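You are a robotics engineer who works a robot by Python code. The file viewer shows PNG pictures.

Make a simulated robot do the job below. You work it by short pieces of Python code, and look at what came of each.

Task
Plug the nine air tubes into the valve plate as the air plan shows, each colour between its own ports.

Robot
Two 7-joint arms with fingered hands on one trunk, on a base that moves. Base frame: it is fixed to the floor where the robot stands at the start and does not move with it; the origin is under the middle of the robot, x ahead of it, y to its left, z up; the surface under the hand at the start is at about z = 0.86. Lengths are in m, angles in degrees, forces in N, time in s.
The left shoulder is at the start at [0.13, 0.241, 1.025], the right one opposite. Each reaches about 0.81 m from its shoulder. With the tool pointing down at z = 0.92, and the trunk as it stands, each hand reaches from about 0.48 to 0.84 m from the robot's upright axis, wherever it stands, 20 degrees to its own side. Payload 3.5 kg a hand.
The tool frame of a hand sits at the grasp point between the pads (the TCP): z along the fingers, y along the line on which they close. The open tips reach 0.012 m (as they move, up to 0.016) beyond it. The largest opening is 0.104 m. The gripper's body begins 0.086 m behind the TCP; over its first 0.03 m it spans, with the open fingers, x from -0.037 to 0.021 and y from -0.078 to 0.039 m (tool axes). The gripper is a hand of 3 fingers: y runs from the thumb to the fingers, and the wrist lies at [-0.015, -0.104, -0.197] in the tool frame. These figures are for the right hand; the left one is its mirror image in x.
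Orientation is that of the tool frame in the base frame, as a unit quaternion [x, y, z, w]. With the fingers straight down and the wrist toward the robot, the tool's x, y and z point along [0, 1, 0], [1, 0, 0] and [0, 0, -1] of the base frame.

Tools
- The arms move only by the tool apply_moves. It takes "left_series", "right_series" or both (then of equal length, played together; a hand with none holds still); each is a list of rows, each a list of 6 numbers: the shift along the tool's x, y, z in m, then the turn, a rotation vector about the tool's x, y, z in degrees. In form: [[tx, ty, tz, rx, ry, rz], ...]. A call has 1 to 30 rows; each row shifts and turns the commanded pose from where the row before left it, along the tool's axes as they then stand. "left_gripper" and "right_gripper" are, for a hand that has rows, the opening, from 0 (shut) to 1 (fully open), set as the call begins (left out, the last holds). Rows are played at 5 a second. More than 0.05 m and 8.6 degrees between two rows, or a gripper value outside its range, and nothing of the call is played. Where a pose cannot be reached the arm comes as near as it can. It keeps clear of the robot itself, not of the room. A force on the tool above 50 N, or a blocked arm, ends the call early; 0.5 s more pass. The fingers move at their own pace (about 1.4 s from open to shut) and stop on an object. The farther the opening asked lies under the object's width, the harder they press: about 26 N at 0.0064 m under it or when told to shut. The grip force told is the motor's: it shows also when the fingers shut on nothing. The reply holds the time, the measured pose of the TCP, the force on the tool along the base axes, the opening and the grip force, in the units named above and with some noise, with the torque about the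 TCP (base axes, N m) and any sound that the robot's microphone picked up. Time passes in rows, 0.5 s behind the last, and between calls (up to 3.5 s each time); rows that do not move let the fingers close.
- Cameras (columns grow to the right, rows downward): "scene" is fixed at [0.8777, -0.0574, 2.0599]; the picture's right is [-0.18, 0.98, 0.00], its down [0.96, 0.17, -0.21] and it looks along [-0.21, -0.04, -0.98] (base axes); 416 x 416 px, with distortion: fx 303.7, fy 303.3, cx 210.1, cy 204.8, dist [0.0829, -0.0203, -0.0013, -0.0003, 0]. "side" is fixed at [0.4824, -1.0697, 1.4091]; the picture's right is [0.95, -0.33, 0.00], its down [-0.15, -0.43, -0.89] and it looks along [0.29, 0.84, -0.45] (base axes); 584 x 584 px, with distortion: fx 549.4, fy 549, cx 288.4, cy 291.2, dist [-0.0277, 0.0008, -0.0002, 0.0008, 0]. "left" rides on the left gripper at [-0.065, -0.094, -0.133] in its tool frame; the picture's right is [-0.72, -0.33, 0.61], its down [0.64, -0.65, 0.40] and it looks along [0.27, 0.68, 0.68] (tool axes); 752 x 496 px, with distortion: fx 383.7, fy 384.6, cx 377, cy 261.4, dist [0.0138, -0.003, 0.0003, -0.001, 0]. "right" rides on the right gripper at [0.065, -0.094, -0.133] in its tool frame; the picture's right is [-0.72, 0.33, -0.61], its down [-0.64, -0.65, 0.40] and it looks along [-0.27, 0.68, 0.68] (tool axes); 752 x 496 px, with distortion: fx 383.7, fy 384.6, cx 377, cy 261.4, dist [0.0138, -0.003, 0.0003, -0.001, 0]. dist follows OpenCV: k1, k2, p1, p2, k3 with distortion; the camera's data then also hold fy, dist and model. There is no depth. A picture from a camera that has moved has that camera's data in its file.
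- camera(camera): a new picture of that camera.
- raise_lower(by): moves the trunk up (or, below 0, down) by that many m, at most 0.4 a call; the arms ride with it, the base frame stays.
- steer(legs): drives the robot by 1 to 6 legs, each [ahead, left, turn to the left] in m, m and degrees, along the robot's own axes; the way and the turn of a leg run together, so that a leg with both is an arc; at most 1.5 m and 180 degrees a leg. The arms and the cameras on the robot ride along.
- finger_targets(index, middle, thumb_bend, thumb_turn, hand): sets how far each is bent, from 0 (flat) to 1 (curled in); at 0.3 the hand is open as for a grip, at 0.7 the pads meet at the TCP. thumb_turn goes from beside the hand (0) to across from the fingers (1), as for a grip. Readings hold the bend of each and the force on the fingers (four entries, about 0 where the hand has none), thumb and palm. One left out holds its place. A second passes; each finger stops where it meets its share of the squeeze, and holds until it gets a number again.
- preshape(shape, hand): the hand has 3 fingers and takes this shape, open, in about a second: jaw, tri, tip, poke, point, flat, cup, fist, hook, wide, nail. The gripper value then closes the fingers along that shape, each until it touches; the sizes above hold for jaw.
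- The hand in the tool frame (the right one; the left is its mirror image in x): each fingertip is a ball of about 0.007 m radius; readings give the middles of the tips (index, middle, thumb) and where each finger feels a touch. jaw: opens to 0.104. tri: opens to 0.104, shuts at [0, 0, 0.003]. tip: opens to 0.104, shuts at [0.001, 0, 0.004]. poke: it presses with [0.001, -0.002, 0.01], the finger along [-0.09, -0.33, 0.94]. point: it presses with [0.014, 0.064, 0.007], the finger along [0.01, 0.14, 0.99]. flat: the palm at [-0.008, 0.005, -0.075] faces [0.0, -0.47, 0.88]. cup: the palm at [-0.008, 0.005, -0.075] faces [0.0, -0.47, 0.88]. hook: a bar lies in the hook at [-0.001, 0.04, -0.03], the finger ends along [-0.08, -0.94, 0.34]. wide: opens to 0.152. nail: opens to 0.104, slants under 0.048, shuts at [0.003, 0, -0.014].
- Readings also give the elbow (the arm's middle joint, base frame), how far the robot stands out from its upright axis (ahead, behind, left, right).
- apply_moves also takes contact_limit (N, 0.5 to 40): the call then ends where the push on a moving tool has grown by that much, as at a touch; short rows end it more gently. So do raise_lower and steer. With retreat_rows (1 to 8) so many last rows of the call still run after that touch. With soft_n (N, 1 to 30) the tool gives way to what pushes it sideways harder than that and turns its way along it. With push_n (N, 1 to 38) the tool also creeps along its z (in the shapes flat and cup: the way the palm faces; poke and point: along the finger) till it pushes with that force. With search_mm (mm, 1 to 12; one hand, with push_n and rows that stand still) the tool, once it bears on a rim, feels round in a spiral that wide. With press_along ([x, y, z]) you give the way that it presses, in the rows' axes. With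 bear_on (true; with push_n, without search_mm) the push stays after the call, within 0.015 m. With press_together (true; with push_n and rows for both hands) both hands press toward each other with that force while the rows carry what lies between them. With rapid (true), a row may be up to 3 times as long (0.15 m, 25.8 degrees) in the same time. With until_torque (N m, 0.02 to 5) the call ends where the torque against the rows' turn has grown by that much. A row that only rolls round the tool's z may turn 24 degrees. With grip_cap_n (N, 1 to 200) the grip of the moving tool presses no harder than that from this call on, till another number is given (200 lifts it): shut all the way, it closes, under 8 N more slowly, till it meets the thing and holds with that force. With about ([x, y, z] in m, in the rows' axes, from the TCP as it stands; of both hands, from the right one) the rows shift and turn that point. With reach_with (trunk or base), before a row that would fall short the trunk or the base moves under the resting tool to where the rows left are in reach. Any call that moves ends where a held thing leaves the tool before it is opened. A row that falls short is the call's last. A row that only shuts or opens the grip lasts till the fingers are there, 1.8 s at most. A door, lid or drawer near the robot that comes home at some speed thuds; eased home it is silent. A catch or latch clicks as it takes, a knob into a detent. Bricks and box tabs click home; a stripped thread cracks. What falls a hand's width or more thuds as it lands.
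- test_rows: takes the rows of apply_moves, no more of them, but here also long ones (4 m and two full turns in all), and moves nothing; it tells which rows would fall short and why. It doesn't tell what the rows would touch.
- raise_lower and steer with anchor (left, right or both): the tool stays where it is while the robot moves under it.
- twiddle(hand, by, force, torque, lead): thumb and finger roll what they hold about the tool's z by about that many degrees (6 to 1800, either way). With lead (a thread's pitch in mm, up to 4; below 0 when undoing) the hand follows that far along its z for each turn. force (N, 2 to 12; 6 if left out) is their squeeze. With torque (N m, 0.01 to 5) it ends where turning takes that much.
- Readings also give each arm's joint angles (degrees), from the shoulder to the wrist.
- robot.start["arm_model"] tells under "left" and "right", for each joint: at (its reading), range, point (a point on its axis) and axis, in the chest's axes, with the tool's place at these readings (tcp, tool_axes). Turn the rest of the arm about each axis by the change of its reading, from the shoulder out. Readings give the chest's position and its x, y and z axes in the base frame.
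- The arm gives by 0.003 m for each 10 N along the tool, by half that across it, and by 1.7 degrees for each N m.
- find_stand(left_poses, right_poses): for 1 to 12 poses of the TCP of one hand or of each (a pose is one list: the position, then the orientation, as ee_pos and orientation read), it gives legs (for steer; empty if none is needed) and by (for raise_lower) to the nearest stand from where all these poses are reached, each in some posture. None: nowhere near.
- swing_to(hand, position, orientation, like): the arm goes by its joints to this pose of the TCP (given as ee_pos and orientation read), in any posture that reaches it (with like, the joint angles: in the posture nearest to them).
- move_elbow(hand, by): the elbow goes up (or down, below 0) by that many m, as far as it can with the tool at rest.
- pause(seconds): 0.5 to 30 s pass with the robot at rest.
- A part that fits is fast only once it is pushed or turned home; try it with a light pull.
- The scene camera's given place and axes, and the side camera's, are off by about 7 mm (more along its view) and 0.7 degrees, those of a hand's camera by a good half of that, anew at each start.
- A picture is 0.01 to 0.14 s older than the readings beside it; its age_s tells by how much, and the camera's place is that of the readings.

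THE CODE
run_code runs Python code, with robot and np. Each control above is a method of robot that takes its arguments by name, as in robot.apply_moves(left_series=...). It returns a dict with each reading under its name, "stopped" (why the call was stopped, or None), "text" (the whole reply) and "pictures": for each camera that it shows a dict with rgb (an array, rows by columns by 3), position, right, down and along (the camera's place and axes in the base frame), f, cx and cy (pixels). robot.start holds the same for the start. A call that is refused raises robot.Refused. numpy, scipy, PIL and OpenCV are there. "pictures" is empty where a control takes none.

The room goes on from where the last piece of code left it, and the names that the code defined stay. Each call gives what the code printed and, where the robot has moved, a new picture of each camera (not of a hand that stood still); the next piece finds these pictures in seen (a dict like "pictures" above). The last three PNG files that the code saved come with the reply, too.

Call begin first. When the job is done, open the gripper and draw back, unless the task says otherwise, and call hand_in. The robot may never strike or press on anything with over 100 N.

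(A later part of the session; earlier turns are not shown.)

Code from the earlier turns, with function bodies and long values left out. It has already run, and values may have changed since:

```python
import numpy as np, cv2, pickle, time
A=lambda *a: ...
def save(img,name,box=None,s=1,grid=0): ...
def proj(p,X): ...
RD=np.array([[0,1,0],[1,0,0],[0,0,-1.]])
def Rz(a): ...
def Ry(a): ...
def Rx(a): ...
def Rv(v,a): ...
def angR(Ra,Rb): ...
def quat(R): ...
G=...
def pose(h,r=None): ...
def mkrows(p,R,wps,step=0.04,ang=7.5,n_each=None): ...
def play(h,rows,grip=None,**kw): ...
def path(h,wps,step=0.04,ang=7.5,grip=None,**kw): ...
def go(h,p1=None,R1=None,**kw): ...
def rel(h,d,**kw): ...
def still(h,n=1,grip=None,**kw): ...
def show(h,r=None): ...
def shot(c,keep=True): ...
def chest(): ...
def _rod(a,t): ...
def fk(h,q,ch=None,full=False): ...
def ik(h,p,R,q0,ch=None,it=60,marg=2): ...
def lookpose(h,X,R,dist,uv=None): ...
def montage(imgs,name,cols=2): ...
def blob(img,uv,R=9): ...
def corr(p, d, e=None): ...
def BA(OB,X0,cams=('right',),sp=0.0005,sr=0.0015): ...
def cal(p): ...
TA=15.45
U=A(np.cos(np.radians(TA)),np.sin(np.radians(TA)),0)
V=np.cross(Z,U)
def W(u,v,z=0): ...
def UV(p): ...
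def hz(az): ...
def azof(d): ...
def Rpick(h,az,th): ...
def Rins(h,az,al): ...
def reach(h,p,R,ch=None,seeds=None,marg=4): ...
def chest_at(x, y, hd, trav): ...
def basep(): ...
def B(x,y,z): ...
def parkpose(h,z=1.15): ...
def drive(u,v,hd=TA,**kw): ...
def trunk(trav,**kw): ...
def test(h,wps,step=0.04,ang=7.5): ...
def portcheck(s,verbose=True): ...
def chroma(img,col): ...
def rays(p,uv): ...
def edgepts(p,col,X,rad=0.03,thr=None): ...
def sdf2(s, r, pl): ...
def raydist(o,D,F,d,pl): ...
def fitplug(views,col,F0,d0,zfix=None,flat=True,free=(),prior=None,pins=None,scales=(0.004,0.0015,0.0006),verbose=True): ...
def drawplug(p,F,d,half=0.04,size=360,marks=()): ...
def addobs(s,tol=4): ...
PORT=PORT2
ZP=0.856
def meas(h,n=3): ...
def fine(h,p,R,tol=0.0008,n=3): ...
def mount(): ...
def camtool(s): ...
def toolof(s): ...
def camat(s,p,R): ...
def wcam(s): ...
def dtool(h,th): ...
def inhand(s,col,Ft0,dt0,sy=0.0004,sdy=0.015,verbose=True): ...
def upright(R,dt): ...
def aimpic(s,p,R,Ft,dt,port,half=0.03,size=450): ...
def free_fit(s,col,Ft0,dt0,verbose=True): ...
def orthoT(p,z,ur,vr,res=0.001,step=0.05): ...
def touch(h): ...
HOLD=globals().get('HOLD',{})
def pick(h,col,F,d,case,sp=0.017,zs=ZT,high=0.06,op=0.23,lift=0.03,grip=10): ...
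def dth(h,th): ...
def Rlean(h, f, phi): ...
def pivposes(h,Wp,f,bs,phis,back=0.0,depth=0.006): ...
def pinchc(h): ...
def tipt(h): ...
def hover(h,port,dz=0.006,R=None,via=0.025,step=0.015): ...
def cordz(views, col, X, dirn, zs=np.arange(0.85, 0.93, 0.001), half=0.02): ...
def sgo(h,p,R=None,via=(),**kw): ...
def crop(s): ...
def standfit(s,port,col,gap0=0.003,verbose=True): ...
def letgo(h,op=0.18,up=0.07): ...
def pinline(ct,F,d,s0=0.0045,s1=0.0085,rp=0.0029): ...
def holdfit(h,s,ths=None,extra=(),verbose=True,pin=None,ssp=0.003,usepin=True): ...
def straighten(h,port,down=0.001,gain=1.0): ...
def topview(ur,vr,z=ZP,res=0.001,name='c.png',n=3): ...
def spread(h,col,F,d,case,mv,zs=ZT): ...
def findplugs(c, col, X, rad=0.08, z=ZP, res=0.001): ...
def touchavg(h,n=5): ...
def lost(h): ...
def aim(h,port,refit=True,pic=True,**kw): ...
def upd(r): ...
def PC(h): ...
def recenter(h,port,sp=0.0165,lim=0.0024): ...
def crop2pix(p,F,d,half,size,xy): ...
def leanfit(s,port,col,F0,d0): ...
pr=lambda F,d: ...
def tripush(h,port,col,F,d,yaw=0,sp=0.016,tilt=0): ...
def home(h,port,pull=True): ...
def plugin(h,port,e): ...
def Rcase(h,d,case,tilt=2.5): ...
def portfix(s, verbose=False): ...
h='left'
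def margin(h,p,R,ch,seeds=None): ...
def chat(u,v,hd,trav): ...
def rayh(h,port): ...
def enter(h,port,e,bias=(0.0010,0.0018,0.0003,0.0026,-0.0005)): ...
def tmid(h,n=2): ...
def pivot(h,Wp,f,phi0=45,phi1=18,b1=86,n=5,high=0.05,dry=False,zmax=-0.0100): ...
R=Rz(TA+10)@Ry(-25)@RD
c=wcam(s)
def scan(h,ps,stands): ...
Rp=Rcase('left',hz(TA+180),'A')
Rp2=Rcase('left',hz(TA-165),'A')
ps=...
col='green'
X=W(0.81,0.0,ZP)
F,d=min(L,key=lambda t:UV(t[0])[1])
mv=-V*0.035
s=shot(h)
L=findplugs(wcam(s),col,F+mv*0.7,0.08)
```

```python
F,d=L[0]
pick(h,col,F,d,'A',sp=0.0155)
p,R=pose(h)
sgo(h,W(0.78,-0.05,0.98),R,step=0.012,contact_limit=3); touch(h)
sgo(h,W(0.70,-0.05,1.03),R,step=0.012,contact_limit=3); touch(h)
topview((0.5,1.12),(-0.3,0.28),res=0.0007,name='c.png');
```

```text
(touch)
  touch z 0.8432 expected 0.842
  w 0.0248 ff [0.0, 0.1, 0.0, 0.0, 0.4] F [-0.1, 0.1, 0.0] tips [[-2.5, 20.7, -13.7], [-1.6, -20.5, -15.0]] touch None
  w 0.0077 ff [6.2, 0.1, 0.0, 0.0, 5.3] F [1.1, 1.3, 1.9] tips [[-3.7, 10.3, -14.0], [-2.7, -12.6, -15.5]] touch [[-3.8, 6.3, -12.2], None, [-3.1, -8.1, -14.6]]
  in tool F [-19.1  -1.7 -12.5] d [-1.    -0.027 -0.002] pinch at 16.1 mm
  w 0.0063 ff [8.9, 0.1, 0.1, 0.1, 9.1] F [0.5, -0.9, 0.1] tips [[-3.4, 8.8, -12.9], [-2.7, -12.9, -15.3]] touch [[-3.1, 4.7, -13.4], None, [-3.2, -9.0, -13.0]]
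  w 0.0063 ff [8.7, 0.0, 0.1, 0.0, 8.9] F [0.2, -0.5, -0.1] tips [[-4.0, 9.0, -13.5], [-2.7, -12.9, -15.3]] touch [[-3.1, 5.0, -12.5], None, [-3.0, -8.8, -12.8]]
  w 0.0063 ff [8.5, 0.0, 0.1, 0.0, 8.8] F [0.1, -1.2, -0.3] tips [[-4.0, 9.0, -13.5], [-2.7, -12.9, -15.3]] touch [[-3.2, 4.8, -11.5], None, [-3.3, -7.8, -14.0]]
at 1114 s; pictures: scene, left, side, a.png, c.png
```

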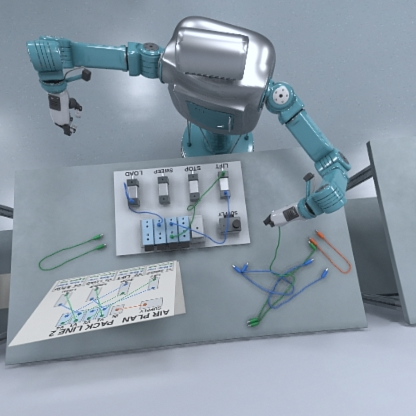

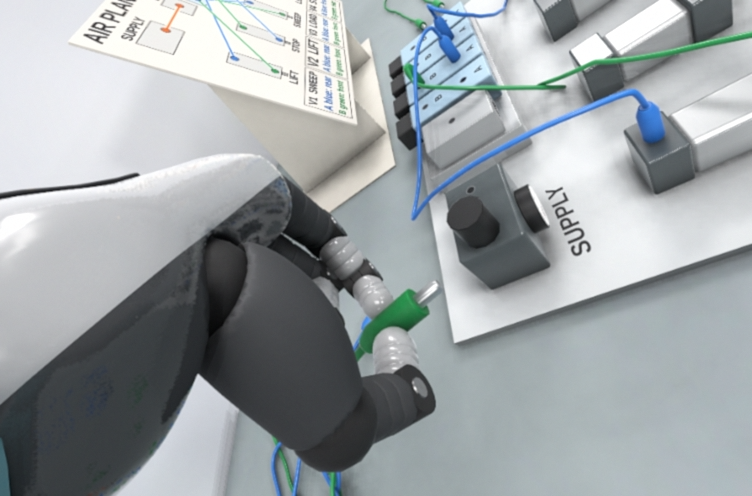

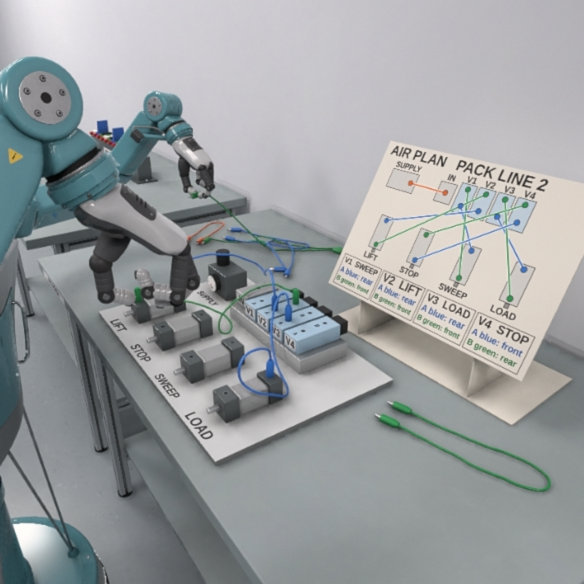

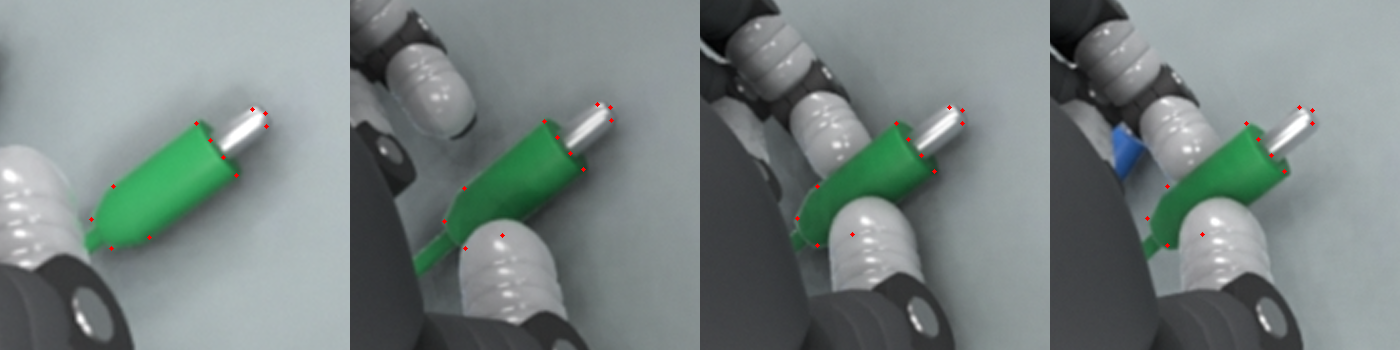

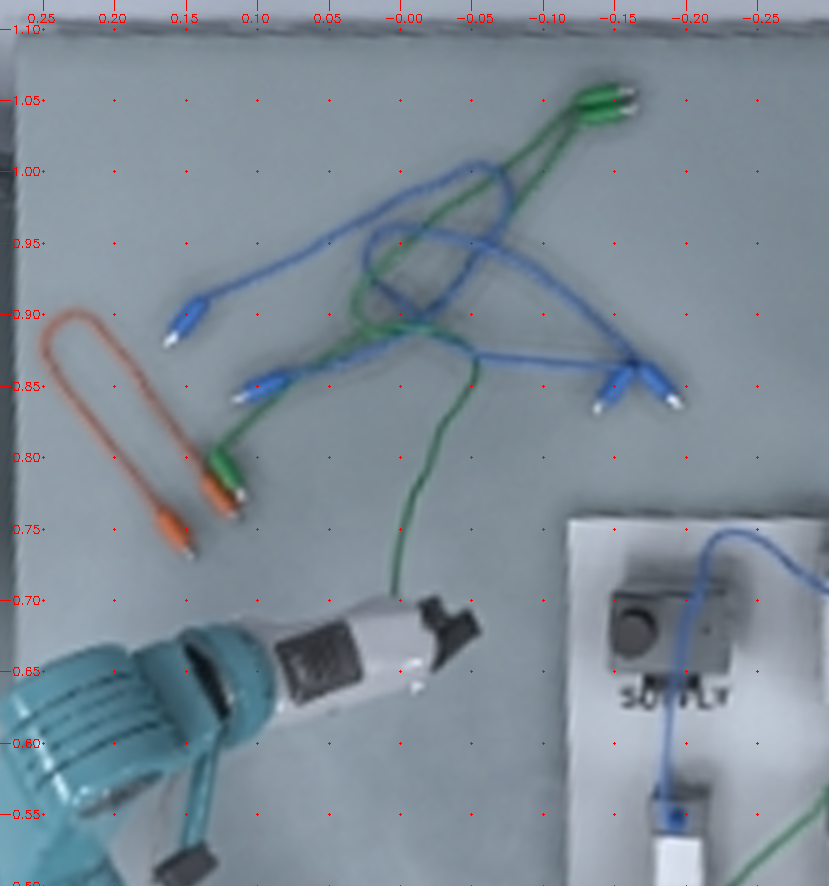

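```python
Rl=Rlean(h,hz(TA-125),-30)
sgo(h,W(0.73,-0.05,1.08),Rl,step=0.01,ang=4,contact_limit=3); touch(h)
a=[shot('side',False)['rgb'][130:330,150:370]]
for k in range(2):
    r=upd(robot.raise_lower(by=0.08)); touch(h); print(UV(pose(h)[0])); a.append(shot('side',False)['rgb'][130:330,150:370])
montage([cv2.resize(x,None,fx=2.5,fy=2.5,interpolation=cv2.INTER_CUBIC) for x in a],'a.png',3)
topview((0.5,1.12),(-0.3,0.28),res=0.0007,name='c.png');
```

```text
w 0.0062 ff [8.6, 0.1, 0.0, 0.0, 8.6] F [-0.3, 0.5, 0.1] tips [[-3.8, 9.0, -13.3], [-2.7, -12.9, -15.3]] touch [[-2.5, 4.7, -12.2], None, [-2.5, -7.7, -13.5]]
  w 0.0062 ff [8.7, 0.1, 0.0, 0.0, 8.7] F [0.1, -0.3, -0.4] tips [[-3.8, 9.0, -13.3], [-2.7, -12.9, -15.3]] touch [[-3.1, 4.7, -12.2], None, [-2.1, -7.4, -13.5]]
[ 0.7315 -0.0498  1.1583]
  w 0.0062 ff [8.5, 0.0, 0.0, 0.0, 8.7] F [0.1, 0.2, 0.1] tips [[-3.8, 9.0, -13.3], [-2.7, -12.9, -15.3]] touch [[-2.2, 4.9, -12.4], None, [-2.8, -7.0, -14.5]]
[ 0.7308 -0.0493  1.237 ]
at 1121 s; pictures: scene, right, left, side, a.png, c.png
```

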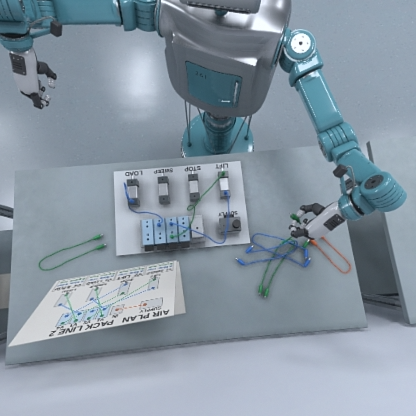

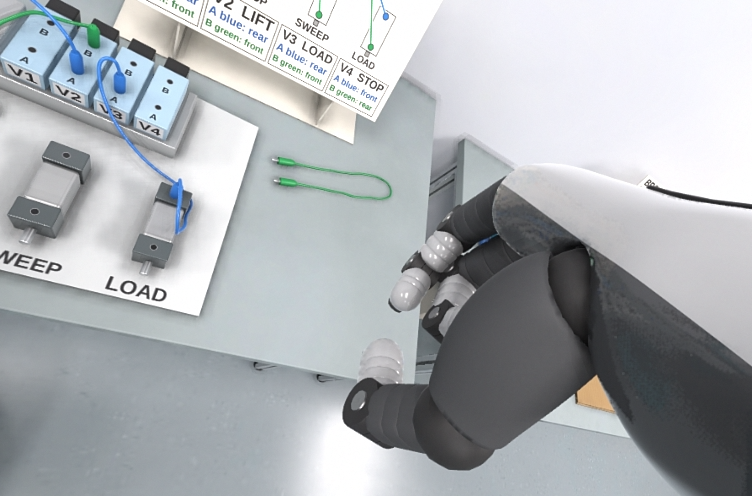

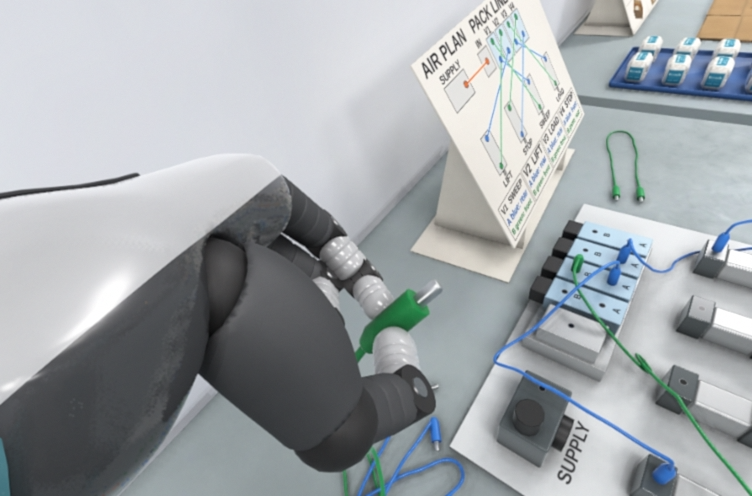

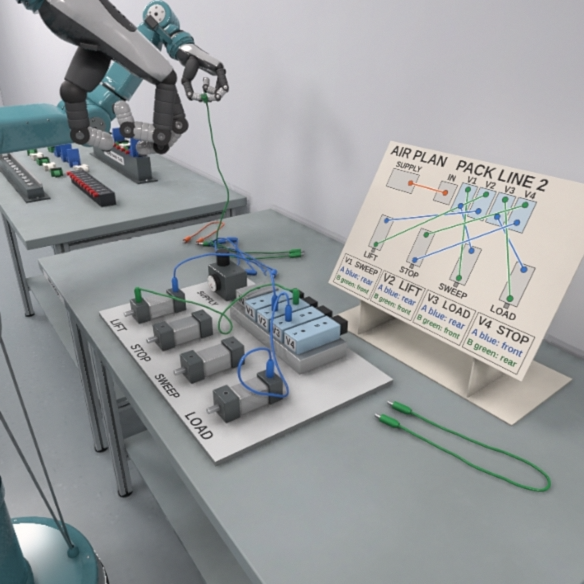

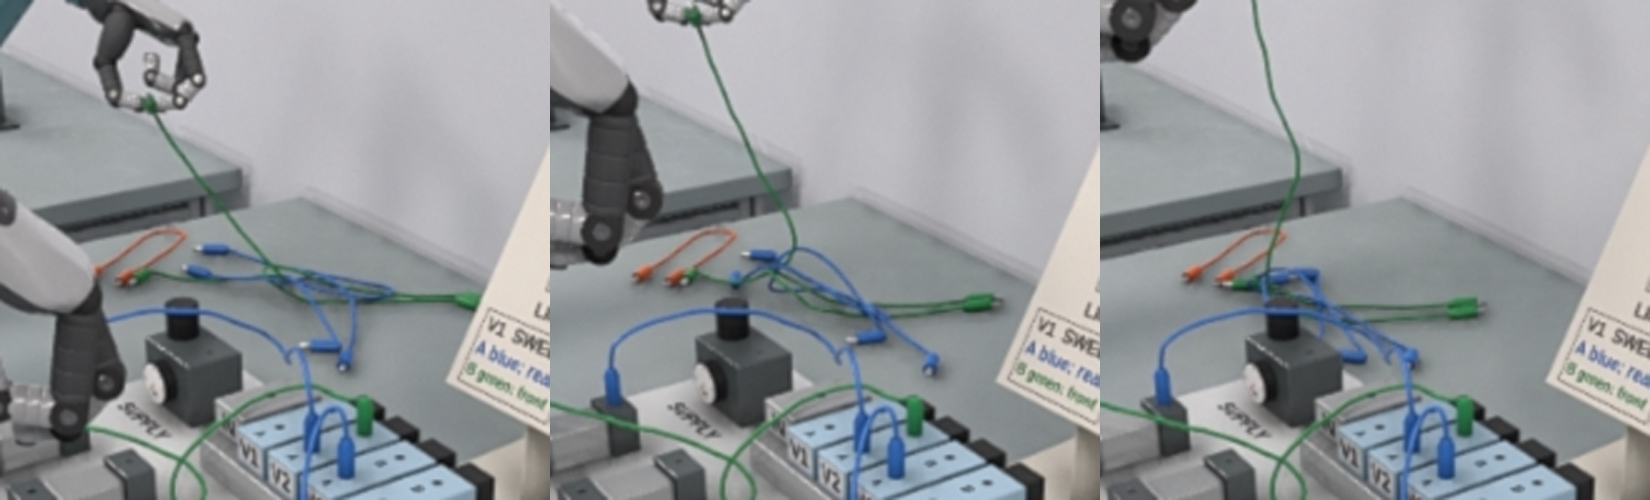

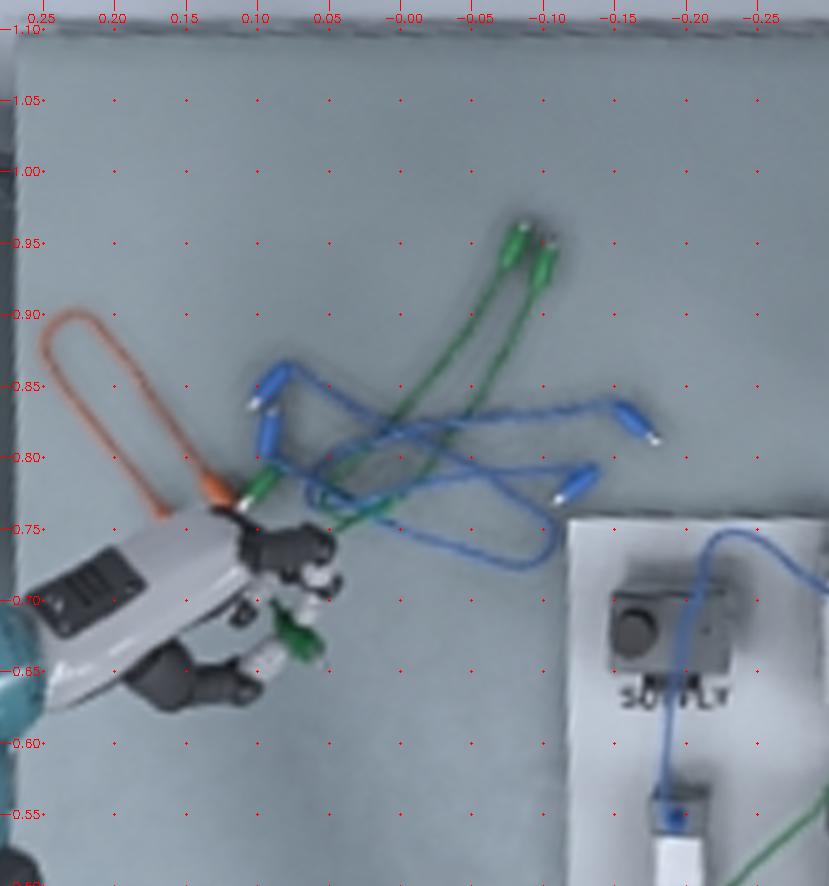

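```python
a=[]
for k in range(3):
    r=upd(robot.raise_lower(by=0.05)); touch(h); print(UV(pose(h)[0])); a.append(shot('side',False)['rgb'][130:330,150:370])
montage([cv2.resize(x,None,fx=2.5,fy=2.5,interpolation=cv2.INTER_CUBIC) for x in a],'a.png',3)
topview((0.5,1.12),(-0.3,0.28),res=0.0007,name='c.png');
```

```text
w 0.0062 ff [8.5, 0.1, 0.0, 0.0, 8.7] F [0.1, 0.0, -1.2] tips [[-3.8, 9.0, -13.3], [-2.7, -12.9, -15.3]] touch [[-3.2, 4.8, -11.7], None, [-2.7, -8.7, -14.7]]
[ 0.7318 -0.05    1.2897]
  w 0.0062 ff [8.7, 0.0, 0.1, 0.0, 8.7] F [-0.2, -0.3, -1.0] tips [[-3.8, 9.0, -13.3], [-2.7, -12.9, -15.3]] touch [[-3.4, 4.8, -12.4], None, [-2.8, -8.1, -14.0]]
[ 0.7314 -0.0486  1.3383]
  w 0.0062 ff [8.6, 0.0, 0.0, 0.0, 8.8] F [0.0, -0.4, -0.7] tips [[-3.8, 9.0, -13.3], [-2.7, -12.9, -15.3]] touch [[-2.9, 5.1, -11.7], None, [-3.4, -8.1, -13.8]]
[ 0.73   -0.049   1.3878]
at 1126 s; pictures: scene, right, left, side, a.png, c.png
```

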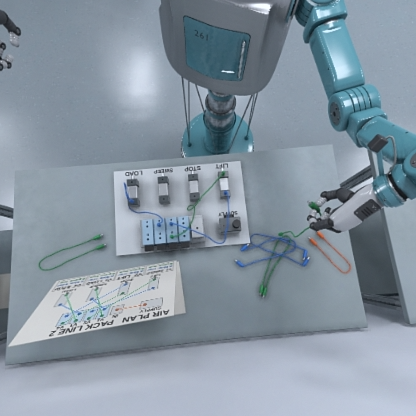

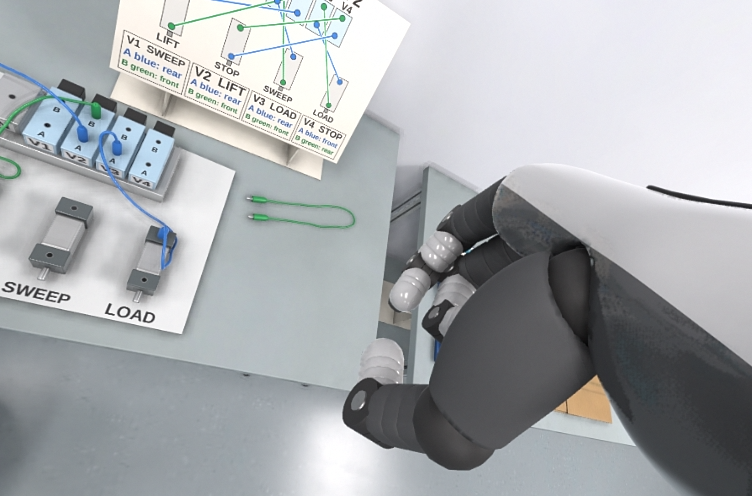

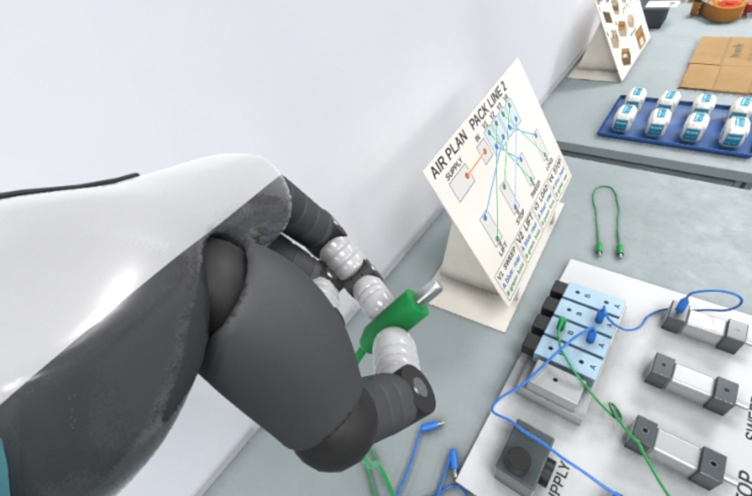

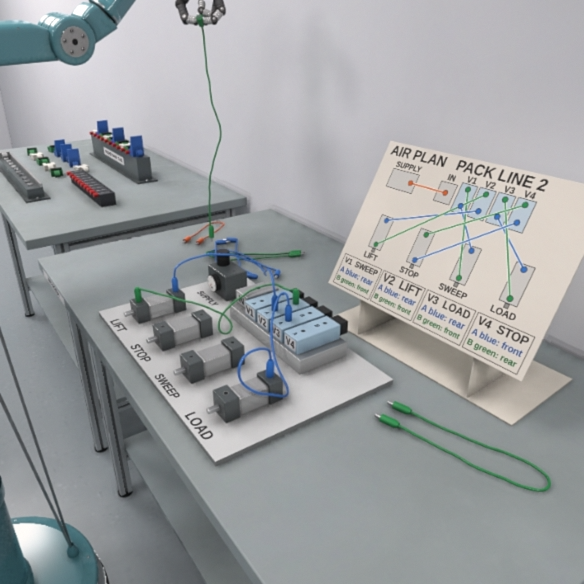

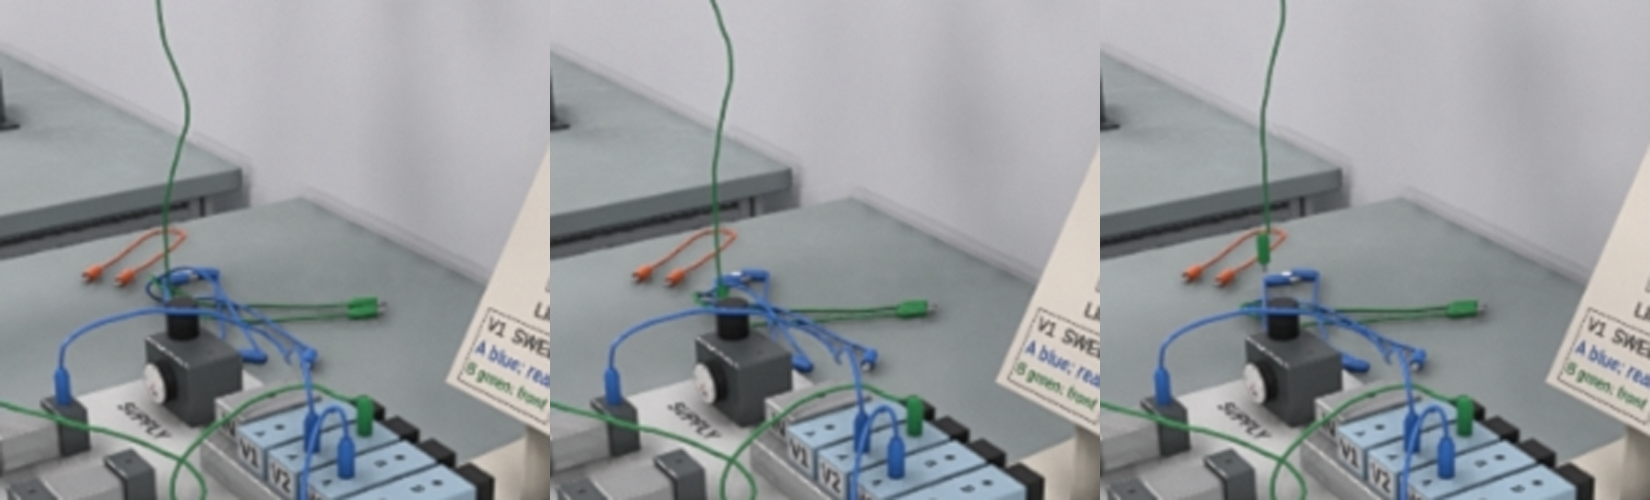

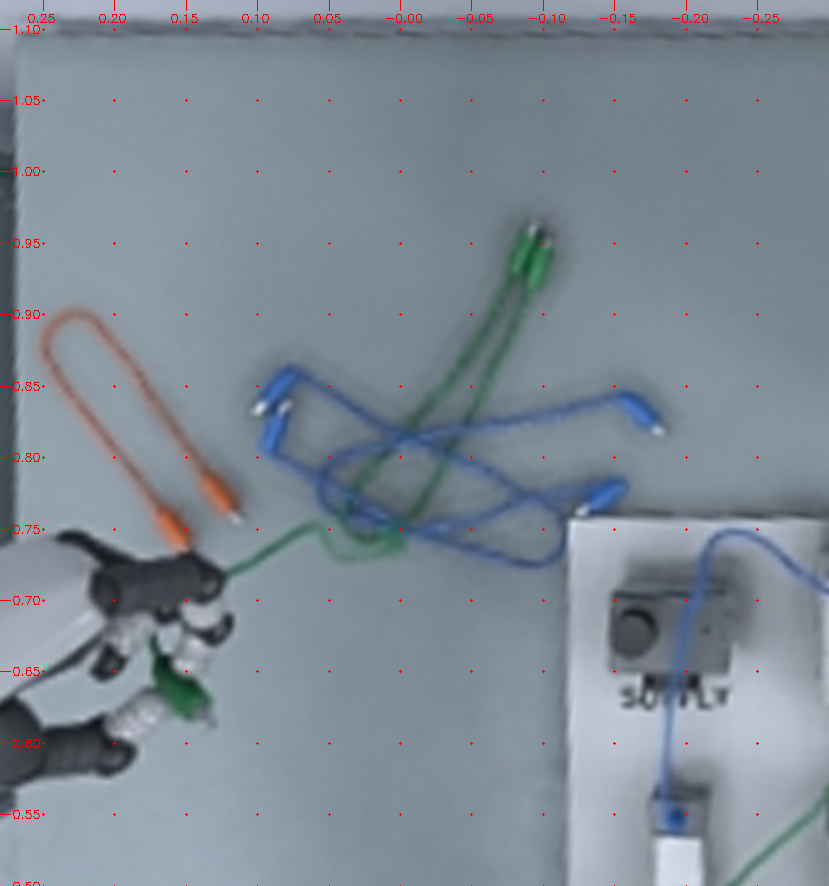

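```python
Rl=Rlean(h,-V,-25)
sgo(h,W(0.66,0.02,1.39),Rl,step=0.012,ang=4)
drive(-0.01,-0.22,anchor='left')
sgo(h,W(0.56,0.15,1.385),Rl,step=0.012,ang=4); upd(robot.pause(seconds=2)); touch(h)
print(UV(pose('right')[0]),G['st']['trunk travel left (down, up)'])
sd=cal(shot('side',False)); X=W(0.56,0.16,0.92); print(proj(sd,X)); save(cv2.resize(sd['rgb'][0:330,40:300],None,fx=2.5,fy=2.5,interpolation=cv2.INTER_CUBIC),'a.png')
```

```text
base [-0.0122 -0.219 ] 15.6
  w 0.0059 ff [9.3, 0.0, 0.0, 0.0, 8.5] F [0.6, -0.5, -0.9] tips [[-2.7, 8.9, -12.5], [-1.9, -12.3, -14.9]] touch [[-2.4, 4.7, -10.8], None, [-3.2, -7.7, -14.0]]
[ 0.4296 -0.577   1.4436] [-0.471, 0.283]
[115.9198 230.9309]
at 1143 s; pictures: scene, right, left, side, a.png
```

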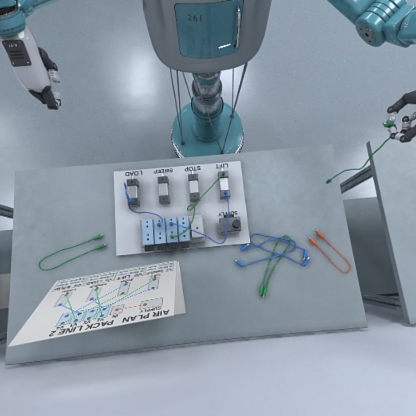

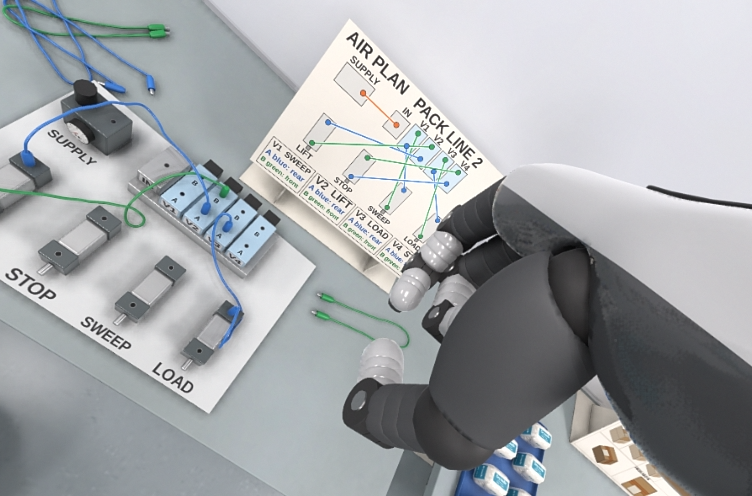

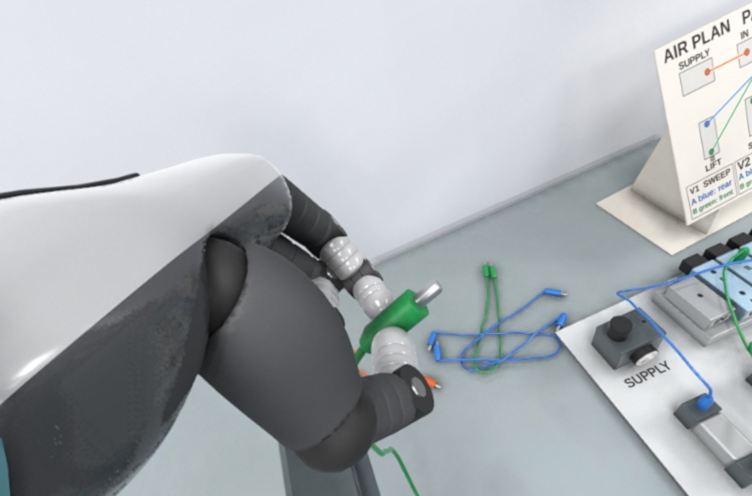

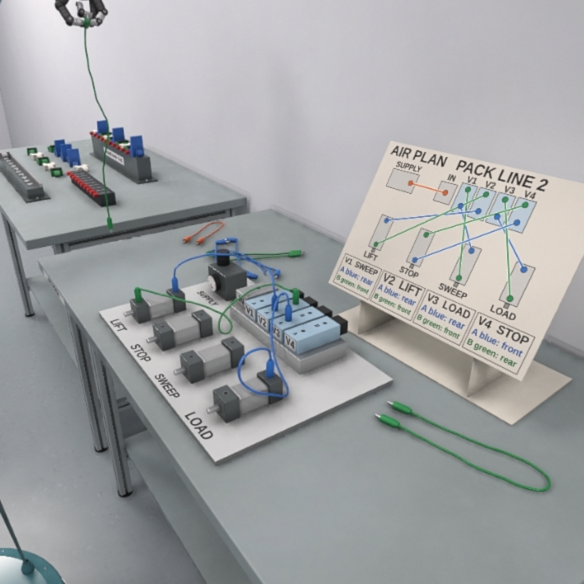

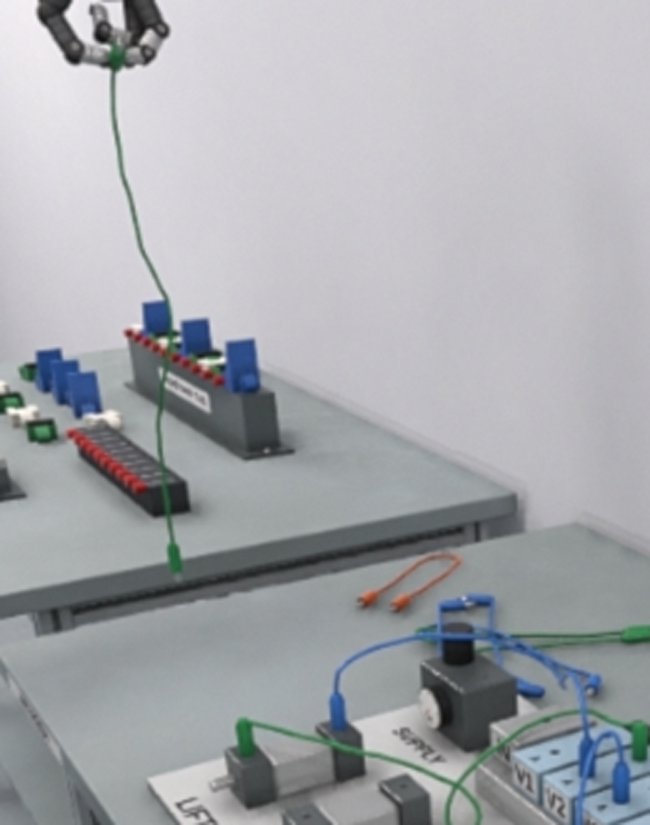

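```python
sgo(h,W(0.56,0.13,1.325),Rl,step=0.01)
sgo(h,W(0.55,-0.01,1.275),Rl,via=[(W(0.56,0.07,1.305),Rl)],step=0.012)
drive(-0.02,-0.40,anchor='left'); trunk(0.38,anchor='left')
sgo(h,W(0.53,-0.18,1.145),Rlean(h,-V,-12),via=[(W(0.54,-0.10,1.218),Rl)],step=0.012)
trunk(0.29,anchor='left')
sgo(h,W(0.50,-0.25,1.02),Rlean(h,-V,0),via=[(W(0.51,-0.23,1.07),Rlean(h,-V,-5))],step=0.012)
print(tmid(h,4)); F,d=holdfit(h,shot(h),ths=[-20,-10,0,10],usepin=False)
topview((0.36,1.0),(-0.6,0.28),res=0.001,name='c.png');
```

```text
off target left 0.0067 0.2
base [-0.0201 -0.4031] 15.4
[-0.0025 -0.0024 -0.0118]
  hold d [-0.99 -0.03 -0.16] th -9.4 sp 15.4 off [-0.6 -0.2  3.9] tip [-30.7  -3.2 -15.1] score 95
at 1165 s; pictures: scene, right, left, side, c.png
```

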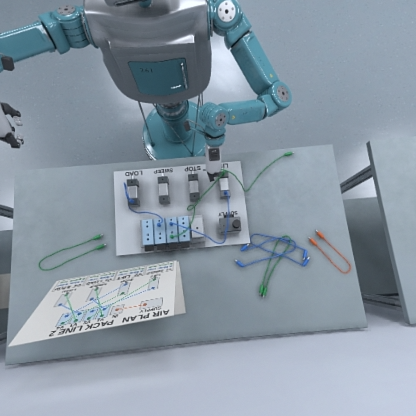

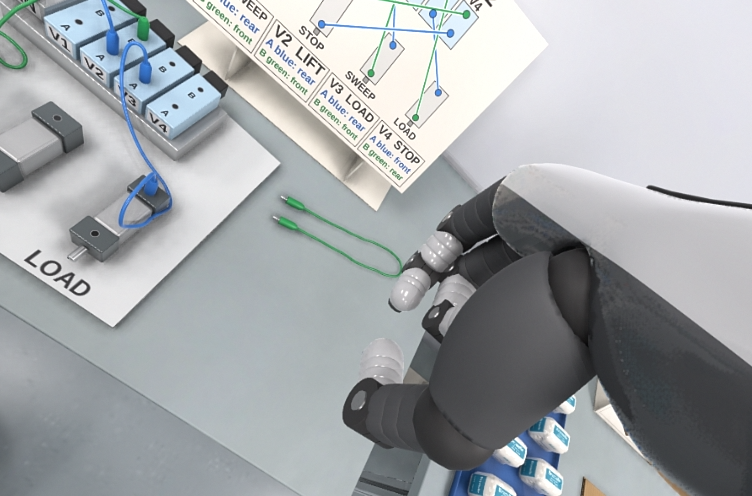

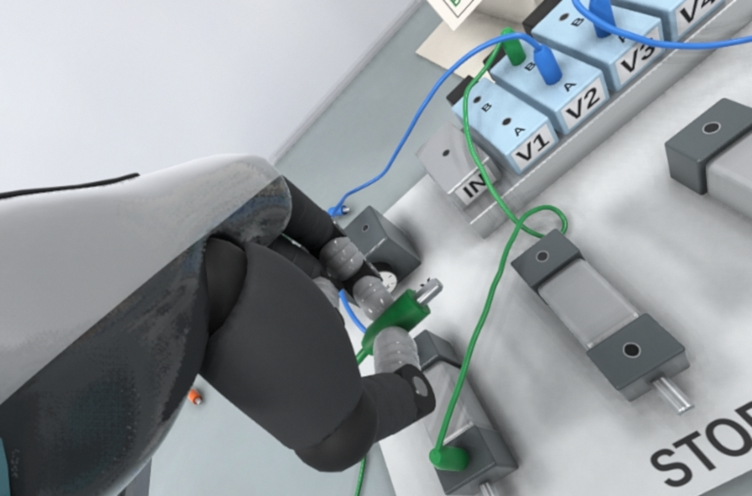

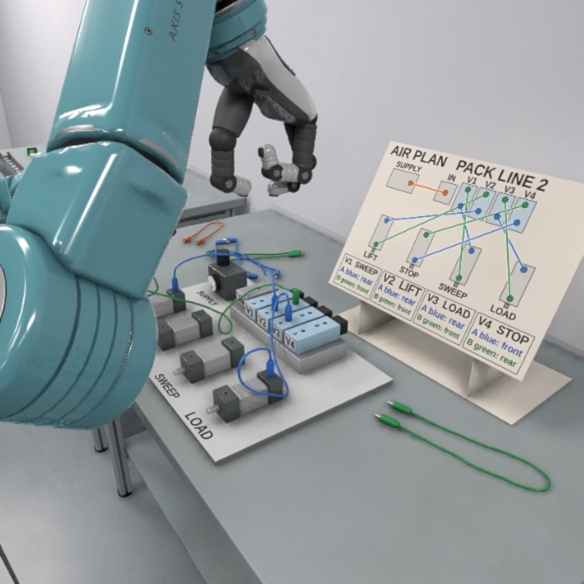

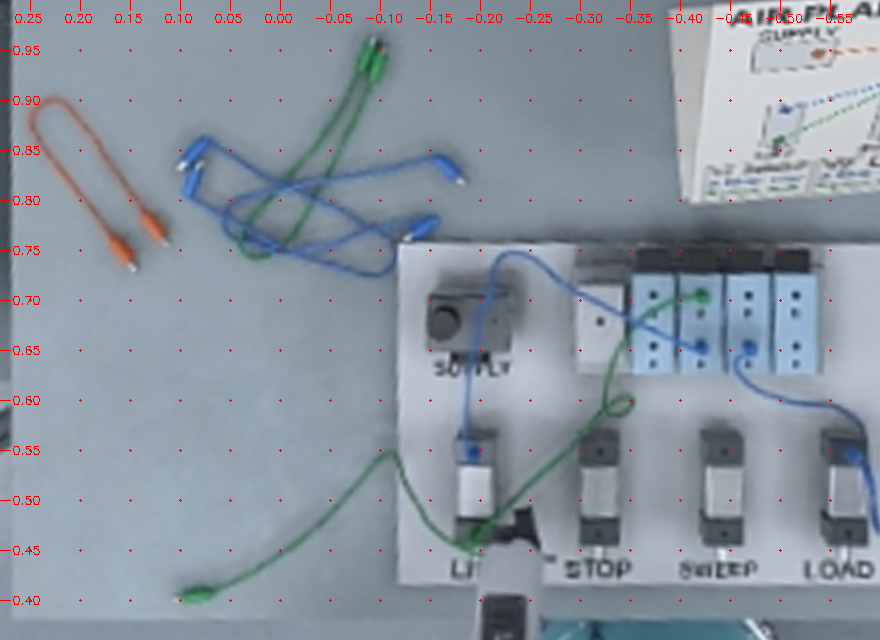

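```python
Rn=Rcase(h,-V,'A')
sgo(h,W(0.55,-0.34,1.02),Rn,step=0.012)
drive(0.0,-0.56,anchor='left')
pb=(PORT['SWEEPf']+PORT['SWEEPr'])/2; p=pb-Rn@PC(h); p[2]=0.915
sgo(h,p,Rn,via=[(p+A(0,0,0.08)+U*0.02,Rn)],step=0.012)
s=shot(h); F,d=holdfit(h,s,ths=[-20,-10,0,10],usepin=False)
topview((0.36,1.0),(-0.6,0.28),res=0.001,name='c.png');
```

```text
base [ 0.0003 -0.5597] 15.6
  hold d [-1.   -0.03 -0.08] th -4.6 sp 15.5 off [-0.3 -0.2  3.6] tip [-30.7  -3.  -13.1] score 83
at 1175 s; pictures: scene, right, left, side, c.png
```

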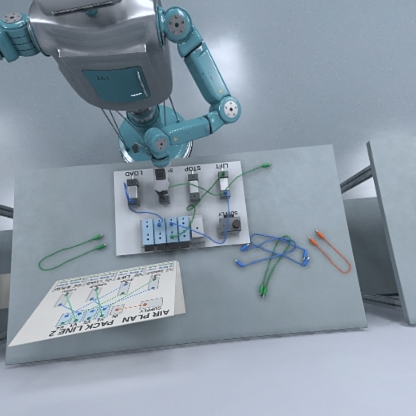

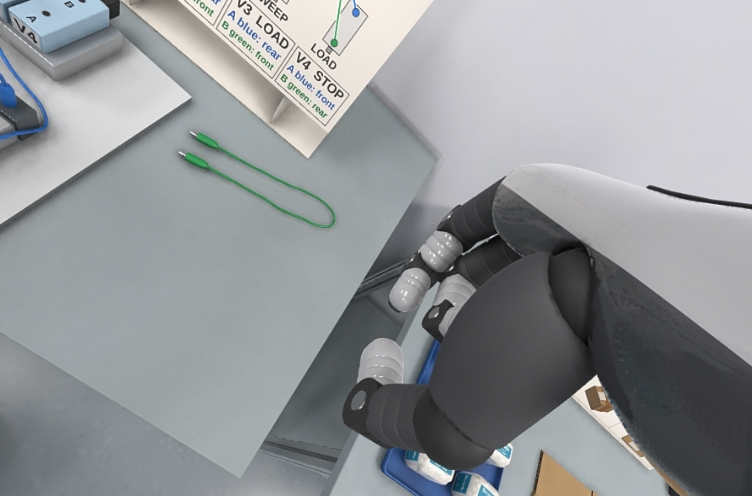

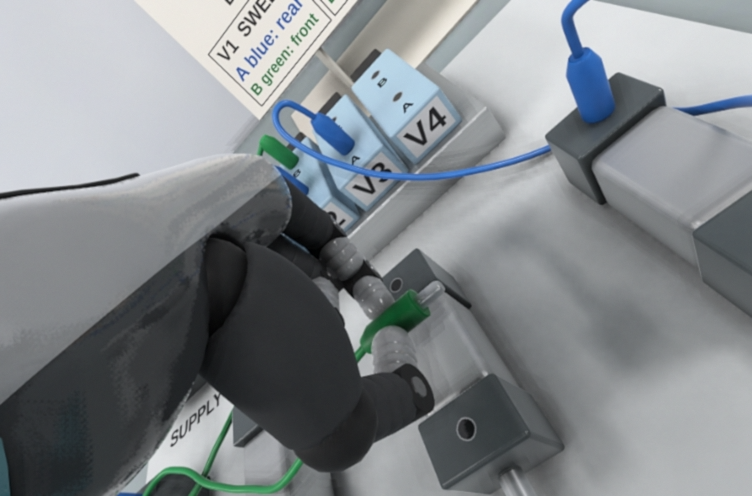

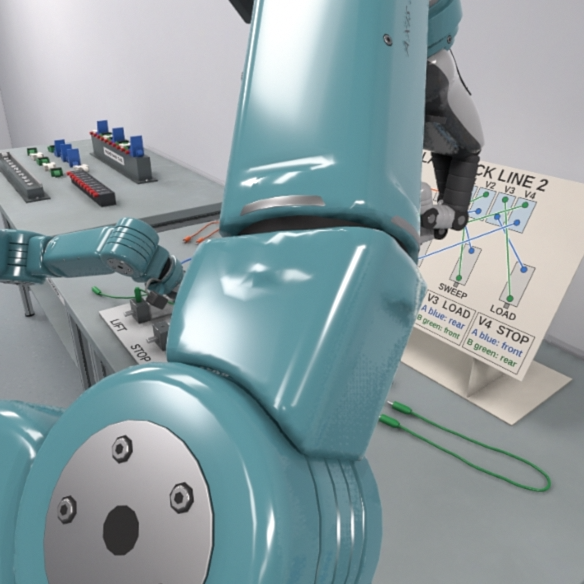

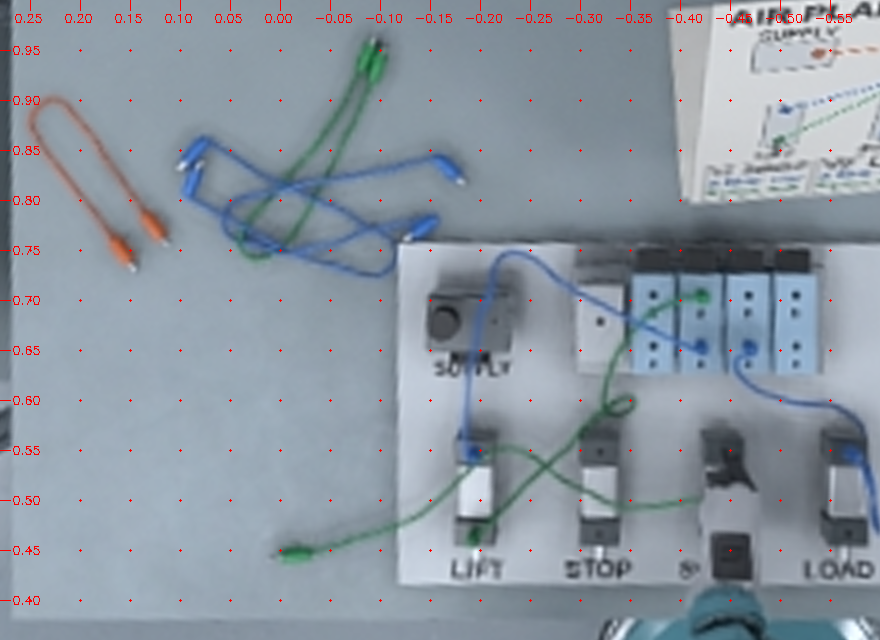

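```python
open('lib28.py','w').write('''
def reseat(h,drop=0.04,push=7):
    r=rel(h,(0,0,-drop),step=0.003,contact_limit=2); z0=pose(h)[0][2]; print('  touch z',z0,tmid(h,2)*1000)
    if not r['stopped']: raise RuntimeError('no touch')
    r=still(h,3,grip=0.0,grip_cap_n=2.5,push_n=3)
    r=still(h,8,push_n=push); touch(h); print('  z',pose(h)[0][2])
    r=still(h,4,grip=0.0,grip_cap_n=6,push_n=3); touch(h)
    rel(h,(0,0,0.008),step=0.008); rel(h,(0,0,0.02),step=0.008,grip=0.0,grip_cap_n=10); m=tmid(h,4); print('  mid',m*1000)
    s=shot(h); F,d=holdfit(h,s,ths=[-10,0,10],usepin=False); HOLD[h]['sp']=float((F-PC(h))@d); save(drawplug(camtool(s),F,d,0.035,400),'a.png')
''')
exec(open('lib28.py').read())
reseat(h)
```

```text
(touch)
  touch z 0.8902 [ -2.675  -1.375 -12.275]
  w 0.0078 ff [4.6, 0.1, 0.1, 0.0, 7.3] F [-0.5, 0.7, 6.7] tips [[-3.7, 8.9, -14.2], [-3.8, -13.3, -15.0]] touch [[-3.5, 5.8, -13.6], None, [-1.5, -12.1, -13.3]]
  z 0.8904
  w 0.0066 ff [5.8, 0.0, 0.0, 0.0, 5.8] F [-0.1, 0.4, 3.0] tips [[-3.7, 8.9, -14.2], [-2.5, -13.4, -15.9]] touch [[-3.1, 4.8, -12.8], None, [-3.1, -6.5, -13.5]]
  mid [ -1.6625  -1.375  -11.6   ]
  hold d [-1.    0.04  0.02] th 1.3 sp 15.3 off [ 0.1 -0.1  4.1] tip [-30.1  -1.2  -9.8] score 78
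at 1185 s; pictures: scene, side, a.png
```

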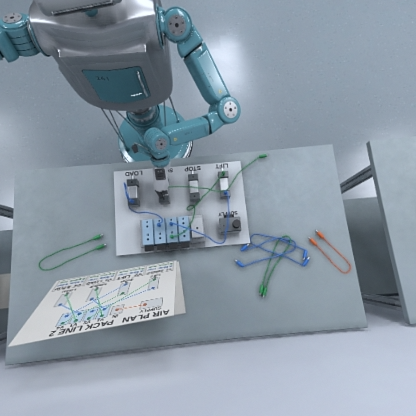

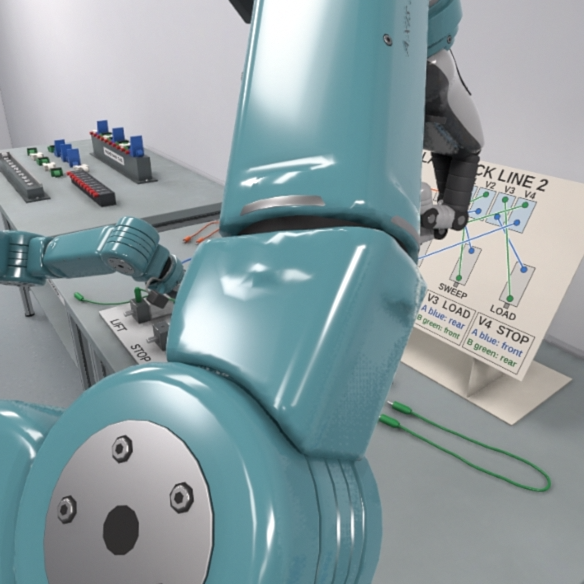

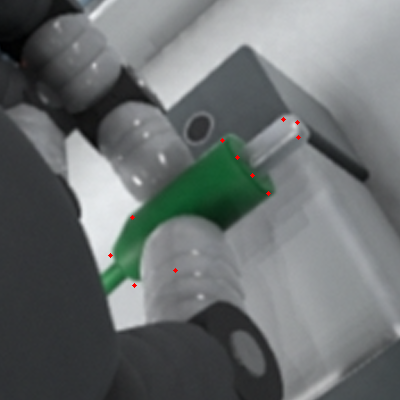

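```python
p=W(0.518,-0.384,0)-Rn@PC(h); p[2]=0.885
sgo(h,p,Rn,via=[(p+A(0,0,0.045),Rn)],step=0.008,contact_limit=3)
save(shot(h)['rgb'],'b.png')
reseat(h)
topview((0.36,1.0),(-0.6,0.28),res=0.001,name='c.png');
```

```text
(touch)
  touch z 0.8578 [ -3.075  -1.625 -12.85 ]
  w 0.007 ff [5.2, 0.0, 0.0, 0.1, 6.6] F [-0.6, 0.4, 6.9] tips [[-3.3, 8.8, -13.7], [-3.0, -12.7, -14.9]] touch [[-2.7, 5.5, -13.6], None, [-3.6, -7.8, -14.2]]
  z 0.8545
  w 0.0066 ff [6.8, 0.1, 0.1, 0.0, 6.8] F [-1.0, -0.2, 4.0] tips [[-3.9, 9.5, -14.3], [-3.0, -12.7, -14.9]] touch [[-3.3, 4.3, -12.0], None, [-2.7, -8.4, -13.2]]
  mid [ -2.55   -1.95  -11.725]
  hold d [-0.99  0.03  0.13] th 7.5 sp 15.1 off [ 0.6 -0.1  4.6] tip [-29.2  -1.4  -6.4] score 77
at 1202 s; pictures: scene, left, side, b.png, a.png, c.png
```

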